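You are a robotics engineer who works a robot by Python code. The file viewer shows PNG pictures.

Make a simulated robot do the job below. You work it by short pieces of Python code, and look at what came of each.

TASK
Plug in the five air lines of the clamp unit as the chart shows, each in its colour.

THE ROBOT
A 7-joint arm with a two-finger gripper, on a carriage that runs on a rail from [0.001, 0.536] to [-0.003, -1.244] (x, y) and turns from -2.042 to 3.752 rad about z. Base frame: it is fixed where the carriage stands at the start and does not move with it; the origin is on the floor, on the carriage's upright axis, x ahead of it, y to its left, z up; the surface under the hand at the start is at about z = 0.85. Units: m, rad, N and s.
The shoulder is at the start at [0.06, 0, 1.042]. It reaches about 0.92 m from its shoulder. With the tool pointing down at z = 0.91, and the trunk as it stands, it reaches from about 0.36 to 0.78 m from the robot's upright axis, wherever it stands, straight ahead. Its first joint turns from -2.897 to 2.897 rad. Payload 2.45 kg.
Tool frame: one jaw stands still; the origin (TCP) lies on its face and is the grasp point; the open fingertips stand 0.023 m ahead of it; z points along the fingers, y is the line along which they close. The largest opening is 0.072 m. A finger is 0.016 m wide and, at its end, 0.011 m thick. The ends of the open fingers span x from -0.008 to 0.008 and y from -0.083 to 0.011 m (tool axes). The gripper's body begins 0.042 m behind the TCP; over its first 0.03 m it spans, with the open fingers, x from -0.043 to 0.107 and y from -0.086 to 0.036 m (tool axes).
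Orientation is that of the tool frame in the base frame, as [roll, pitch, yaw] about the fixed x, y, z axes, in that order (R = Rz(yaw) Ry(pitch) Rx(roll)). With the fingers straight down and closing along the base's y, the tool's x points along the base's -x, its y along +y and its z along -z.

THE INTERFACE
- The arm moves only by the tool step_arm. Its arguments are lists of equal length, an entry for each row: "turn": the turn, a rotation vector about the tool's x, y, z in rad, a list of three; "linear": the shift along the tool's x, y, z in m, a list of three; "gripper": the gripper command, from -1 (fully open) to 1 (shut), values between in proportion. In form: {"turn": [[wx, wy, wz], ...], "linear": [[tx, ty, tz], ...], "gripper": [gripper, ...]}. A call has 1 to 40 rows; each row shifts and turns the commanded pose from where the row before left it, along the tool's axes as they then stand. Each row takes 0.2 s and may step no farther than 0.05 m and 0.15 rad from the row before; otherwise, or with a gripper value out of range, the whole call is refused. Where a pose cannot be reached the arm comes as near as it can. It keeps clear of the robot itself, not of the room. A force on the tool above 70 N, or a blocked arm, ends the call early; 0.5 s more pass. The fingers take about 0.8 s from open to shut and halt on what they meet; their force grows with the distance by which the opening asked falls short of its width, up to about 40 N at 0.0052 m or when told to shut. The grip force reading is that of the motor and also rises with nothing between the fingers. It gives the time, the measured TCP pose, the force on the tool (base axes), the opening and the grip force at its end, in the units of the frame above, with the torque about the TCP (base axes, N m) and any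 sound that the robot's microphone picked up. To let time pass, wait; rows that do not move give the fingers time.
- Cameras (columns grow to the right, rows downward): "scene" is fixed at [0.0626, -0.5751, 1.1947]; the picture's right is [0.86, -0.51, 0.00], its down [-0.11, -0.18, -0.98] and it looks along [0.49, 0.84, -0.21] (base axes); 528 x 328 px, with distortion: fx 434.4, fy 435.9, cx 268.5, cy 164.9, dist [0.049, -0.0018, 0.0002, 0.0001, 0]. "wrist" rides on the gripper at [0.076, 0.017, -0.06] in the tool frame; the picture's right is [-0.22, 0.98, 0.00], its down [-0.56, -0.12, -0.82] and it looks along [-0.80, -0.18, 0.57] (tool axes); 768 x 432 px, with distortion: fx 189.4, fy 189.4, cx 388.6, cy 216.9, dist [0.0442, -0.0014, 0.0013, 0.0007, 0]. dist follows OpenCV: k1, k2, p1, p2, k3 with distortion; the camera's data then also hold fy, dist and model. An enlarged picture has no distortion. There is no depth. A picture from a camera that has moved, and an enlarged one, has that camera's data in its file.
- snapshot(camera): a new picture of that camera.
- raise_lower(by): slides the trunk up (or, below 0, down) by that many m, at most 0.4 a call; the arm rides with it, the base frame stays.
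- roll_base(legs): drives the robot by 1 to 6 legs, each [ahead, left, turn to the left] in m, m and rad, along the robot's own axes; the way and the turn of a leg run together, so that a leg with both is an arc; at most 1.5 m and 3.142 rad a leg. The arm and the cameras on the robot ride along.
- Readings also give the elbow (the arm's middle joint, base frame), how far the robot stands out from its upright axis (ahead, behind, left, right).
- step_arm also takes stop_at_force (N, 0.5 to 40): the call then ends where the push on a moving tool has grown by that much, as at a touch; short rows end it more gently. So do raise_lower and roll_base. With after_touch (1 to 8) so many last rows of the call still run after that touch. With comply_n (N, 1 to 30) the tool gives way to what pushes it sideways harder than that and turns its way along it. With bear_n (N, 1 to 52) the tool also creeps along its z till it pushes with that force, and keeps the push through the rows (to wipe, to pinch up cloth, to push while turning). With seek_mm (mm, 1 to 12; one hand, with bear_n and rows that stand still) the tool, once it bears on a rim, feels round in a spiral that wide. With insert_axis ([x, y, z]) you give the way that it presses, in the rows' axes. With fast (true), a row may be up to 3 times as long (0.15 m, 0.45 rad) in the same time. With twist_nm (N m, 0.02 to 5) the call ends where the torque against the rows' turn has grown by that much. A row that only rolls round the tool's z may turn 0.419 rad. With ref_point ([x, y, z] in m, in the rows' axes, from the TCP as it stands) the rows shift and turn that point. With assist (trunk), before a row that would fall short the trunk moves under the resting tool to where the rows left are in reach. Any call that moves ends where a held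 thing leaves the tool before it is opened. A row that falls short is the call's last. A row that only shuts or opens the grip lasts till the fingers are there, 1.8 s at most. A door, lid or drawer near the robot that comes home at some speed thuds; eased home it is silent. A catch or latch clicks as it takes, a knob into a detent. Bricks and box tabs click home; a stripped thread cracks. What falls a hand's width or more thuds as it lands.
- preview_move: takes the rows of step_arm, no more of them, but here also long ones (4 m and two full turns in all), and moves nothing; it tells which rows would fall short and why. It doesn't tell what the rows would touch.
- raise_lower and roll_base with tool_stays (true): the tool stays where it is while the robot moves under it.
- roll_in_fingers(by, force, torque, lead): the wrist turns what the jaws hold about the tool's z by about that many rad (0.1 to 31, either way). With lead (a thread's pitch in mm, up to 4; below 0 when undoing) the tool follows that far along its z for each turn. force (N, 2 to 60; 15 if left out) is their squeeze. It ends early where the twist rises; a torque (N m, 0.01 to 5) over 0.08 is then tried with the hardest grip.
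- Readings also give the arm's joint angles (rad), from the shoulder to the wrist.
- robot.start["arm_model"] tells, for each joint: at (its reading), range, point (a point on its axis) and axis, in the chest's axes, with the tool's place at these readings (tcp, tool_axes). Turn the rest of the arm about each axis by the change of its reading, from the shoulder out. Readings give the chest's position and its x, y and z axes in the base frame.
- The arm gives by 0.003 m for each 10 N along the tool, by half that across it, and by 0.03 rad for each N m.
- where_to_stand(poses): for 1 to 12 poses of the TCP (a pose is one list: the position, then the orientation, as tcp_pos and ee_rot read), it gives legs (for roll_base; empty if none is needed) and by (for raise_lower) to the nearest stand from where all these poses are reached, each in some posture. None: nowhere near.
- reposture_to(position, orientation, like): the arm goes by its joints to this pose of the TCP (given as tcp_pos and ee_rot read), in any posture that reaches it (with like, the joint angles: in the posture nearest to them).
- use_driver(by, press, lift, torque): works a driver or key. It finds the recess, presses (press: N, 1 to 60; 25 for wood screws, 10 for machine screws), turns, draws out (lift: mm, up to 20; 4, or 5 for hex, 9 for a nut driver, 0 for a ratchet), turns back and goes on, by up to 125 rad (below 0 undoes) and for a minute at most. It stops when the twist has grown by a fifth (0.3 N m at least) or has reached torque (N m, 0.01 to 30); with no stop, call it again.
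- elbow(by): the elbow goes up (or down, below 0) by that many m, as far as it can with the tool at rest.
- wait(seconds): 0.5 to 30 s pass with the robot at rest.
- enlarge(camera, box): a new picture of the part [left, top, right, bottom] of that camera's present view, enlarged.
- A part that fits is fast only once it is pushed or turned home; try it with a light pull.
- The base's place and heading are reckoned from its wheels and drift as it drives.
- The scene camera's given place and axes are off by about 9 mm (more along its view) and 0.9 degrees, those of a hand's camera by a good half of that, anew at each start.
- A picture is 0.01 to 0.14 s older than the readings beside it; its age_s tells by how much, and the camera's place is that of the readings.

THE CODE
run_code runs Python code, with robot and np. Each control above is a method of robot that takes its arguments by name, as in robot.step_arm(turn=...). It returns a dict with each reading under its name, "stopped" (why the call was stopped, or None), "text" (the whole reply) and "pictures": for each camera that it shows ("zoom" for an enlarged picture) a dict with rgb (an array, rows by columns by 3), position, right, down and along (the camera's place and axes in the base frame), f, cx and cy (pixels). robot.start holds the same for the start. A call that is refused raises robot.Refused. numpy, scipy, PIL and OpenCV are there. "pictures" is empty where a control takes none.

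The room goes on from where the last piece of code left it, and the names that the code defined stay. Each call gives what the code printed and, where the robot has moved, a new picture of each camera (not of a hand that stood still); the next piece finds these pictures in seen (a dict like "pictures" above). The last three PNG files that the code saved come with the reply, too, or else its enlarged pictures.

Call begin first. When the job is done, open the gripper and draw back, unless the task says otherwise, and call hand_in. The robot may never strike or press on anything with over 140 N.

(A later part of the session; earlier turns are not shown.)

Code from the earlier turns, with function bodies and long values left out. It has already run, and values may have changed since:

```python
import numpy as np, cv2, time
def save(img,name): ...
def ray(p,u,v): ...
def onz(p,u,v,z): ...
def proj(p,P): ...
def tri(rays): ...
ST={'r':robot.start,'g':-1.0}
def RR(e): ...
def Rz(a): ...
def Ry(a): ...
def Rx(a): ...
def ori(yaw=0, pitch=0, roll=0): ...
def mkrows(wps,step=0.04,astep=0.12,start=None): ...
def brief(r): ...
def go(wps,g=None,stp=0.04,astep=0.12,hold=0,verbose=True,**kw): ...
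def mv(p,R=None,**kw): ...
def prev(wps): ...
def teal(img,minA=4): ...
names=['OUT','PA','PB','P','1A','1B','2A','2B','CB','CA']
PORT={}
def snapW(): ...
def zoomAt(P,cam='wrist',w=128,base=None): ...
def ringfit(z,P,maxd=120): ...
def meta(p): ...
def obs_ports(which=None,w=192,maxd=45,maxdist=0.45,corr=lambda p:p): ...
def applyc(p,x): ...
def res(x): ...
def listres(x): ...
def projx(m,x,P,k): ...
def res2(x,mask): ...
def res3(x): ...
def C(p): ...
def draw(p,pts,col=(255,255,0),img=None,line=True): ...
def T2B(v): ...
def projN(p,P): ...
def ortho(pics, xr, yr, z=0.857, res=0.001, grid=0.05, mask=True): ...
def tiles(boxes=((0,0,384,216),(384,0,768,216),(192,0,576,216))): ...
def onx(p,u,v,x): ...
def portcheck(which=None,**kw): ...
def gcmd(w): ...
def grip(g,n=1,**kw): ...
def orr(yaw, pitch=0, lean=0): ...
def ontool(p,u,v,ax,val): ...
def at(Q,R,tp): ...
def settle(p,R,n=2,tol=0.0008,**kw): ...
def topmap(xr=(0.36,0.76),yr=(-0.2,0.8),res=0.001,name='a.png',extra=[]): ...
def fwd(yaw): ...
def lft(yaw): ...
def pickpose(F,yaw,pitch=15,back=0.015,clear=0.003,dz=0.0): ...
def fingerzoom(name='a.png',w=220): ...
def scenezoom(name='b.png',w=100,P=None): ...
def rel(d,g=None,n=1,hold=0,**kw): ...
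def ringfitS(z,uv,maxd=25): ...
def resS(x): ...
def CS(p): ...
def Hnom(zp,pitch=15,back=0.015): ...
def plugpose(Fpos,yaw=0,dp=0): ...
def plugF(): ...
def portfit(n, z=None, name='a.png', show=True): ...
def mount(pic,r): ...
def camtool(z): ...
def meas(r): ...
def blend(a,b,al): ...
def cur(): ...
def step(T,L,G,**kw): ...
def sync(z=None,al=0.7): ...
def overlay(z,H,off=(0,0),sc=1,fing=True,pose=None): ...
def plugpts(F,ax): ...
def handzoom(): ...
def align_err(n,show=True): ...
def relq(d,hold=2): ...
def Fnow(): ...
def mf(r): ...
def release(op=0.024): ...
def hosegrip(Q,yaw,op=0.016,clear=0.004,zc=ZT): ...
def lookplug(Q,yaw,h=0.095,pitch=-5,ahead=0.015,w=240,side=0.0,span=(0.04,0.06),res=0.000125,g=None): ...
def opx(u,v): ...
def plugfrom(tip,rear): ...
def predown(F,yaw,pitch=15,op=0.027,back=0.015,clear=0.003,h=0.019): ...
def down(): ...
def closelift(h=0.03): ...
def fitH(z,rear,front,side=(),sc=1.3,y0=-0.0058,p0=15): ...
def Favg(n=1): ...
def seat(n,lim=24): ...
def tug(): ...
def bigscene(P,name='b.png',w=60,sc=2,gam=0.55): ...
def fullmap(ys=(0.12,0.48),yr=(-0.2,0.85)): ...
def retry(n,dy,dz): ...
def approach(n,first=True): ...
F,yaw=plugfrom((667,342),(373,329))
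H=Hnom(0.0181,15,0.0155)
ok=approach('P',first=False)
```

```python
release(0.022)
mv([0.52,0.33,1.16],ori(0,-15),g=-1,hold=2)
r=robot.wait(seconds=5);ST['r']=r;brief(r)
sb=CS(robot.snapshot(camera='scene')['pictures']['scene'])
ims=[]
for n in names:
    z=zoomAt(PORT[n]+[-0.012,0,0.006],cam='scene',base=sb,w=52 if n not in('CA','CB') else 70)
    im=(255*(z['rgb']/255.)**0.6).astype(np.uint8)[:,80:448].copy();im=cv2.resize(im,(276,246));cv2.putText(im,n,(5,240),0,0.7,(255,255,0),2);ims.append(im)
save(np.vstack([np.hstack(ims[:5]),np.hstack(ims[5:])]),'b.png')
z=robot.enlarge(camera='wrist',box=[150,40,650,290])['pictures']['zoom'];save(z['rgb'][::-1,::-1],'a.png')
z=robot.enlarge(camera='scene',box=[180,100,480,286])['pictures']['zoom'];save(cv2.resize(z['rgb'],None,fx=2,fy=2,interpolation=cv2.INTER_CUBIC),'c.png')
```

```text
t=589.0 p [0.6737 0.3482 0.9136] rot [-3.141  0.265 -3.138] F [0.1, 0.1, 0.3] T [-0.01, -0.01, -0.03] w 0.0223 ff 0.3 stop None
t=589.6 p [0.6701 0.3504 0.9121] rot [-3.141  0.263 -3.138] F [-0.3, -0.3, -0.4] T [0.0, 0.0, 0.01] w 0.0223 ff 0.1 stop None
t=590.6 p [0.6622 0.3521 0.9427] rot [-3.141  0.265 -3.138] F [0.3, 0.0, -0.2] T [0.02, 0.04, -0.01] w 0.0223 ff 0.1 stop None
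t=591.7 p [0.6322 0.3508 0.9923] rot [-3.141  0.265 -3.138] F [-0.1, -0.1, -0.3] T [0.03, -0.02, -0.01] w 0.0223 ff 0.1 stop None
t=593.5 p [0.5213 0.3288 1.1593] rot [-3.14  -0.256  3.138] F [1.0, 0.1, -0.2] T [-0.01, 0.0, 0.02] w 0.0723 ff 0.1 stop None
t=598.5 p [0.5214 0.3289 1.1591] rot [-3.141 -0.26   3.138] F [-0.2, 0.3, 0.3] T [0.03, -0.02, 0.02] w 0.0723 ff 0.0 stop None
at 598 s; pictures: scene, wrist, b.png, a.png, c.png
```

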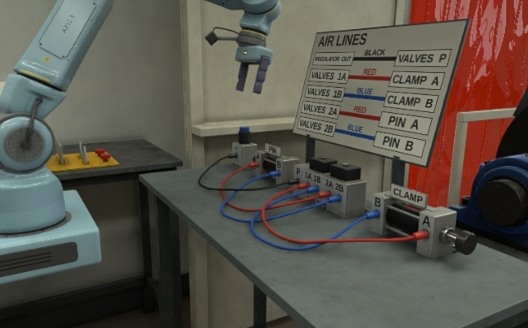

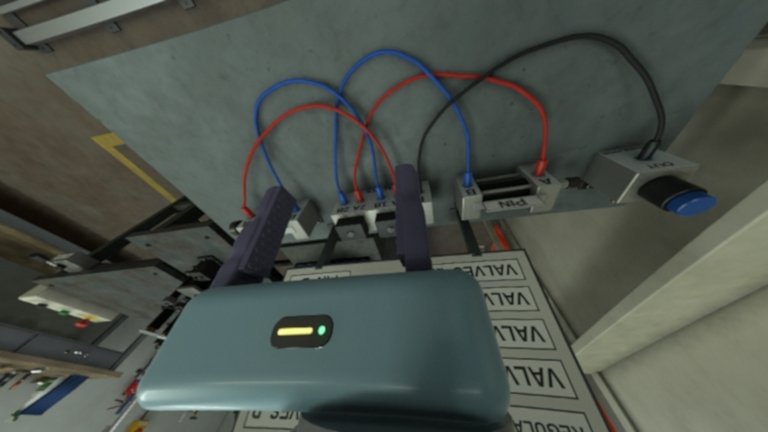

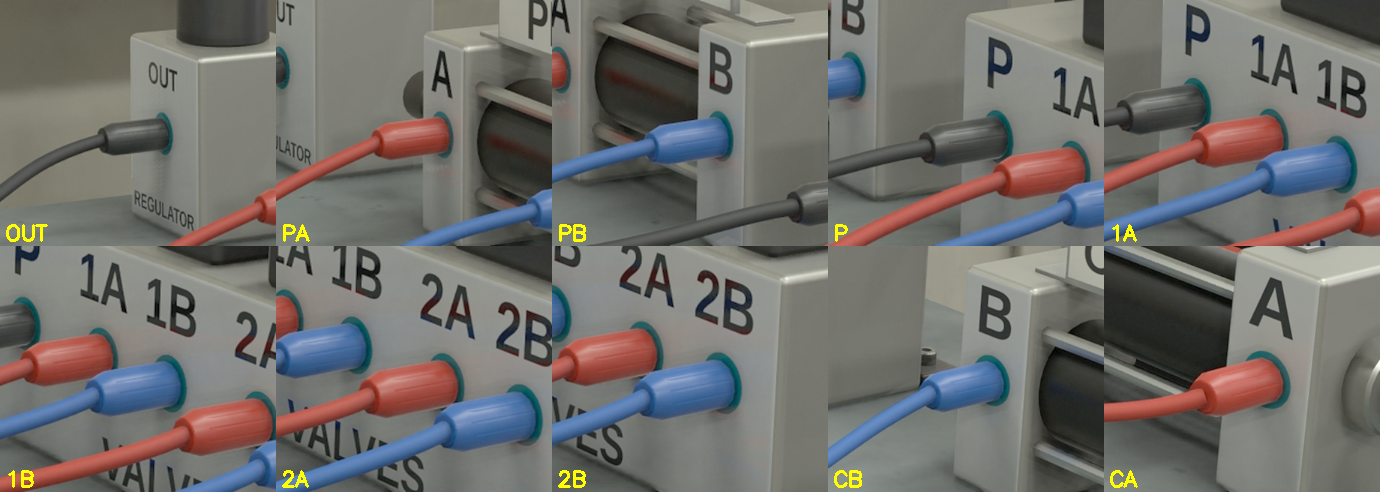

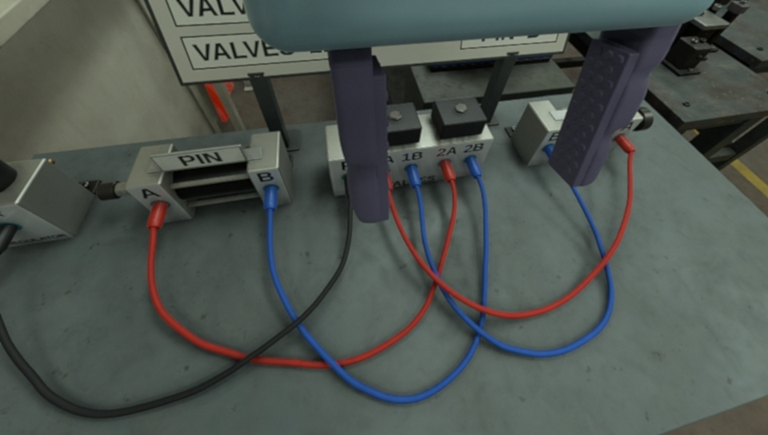

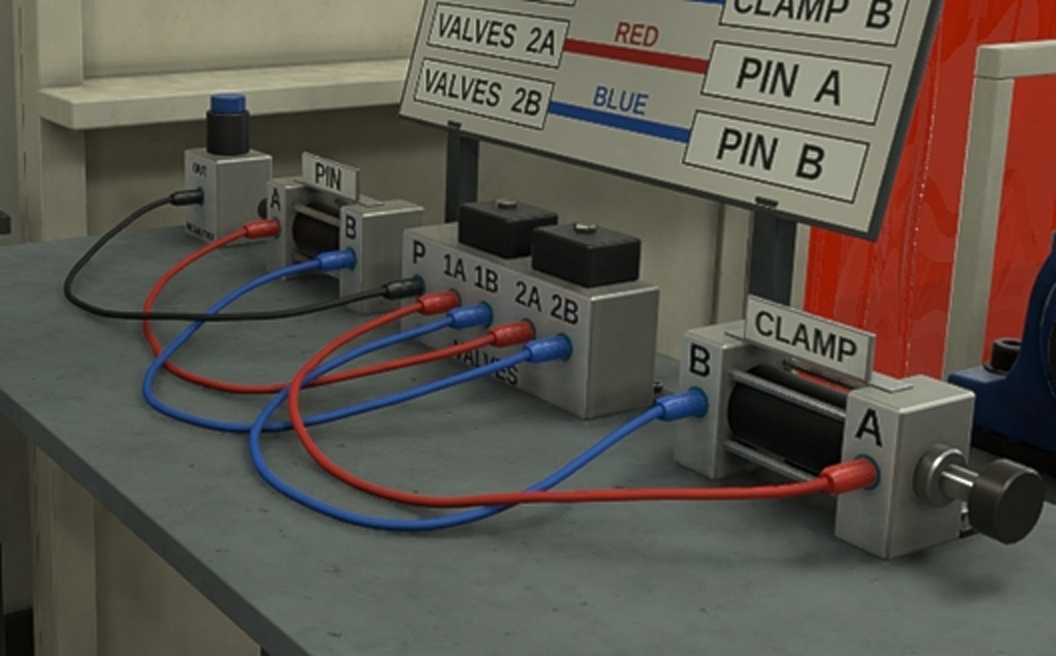

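Request:
hand_in()

```text
Handed in.
```

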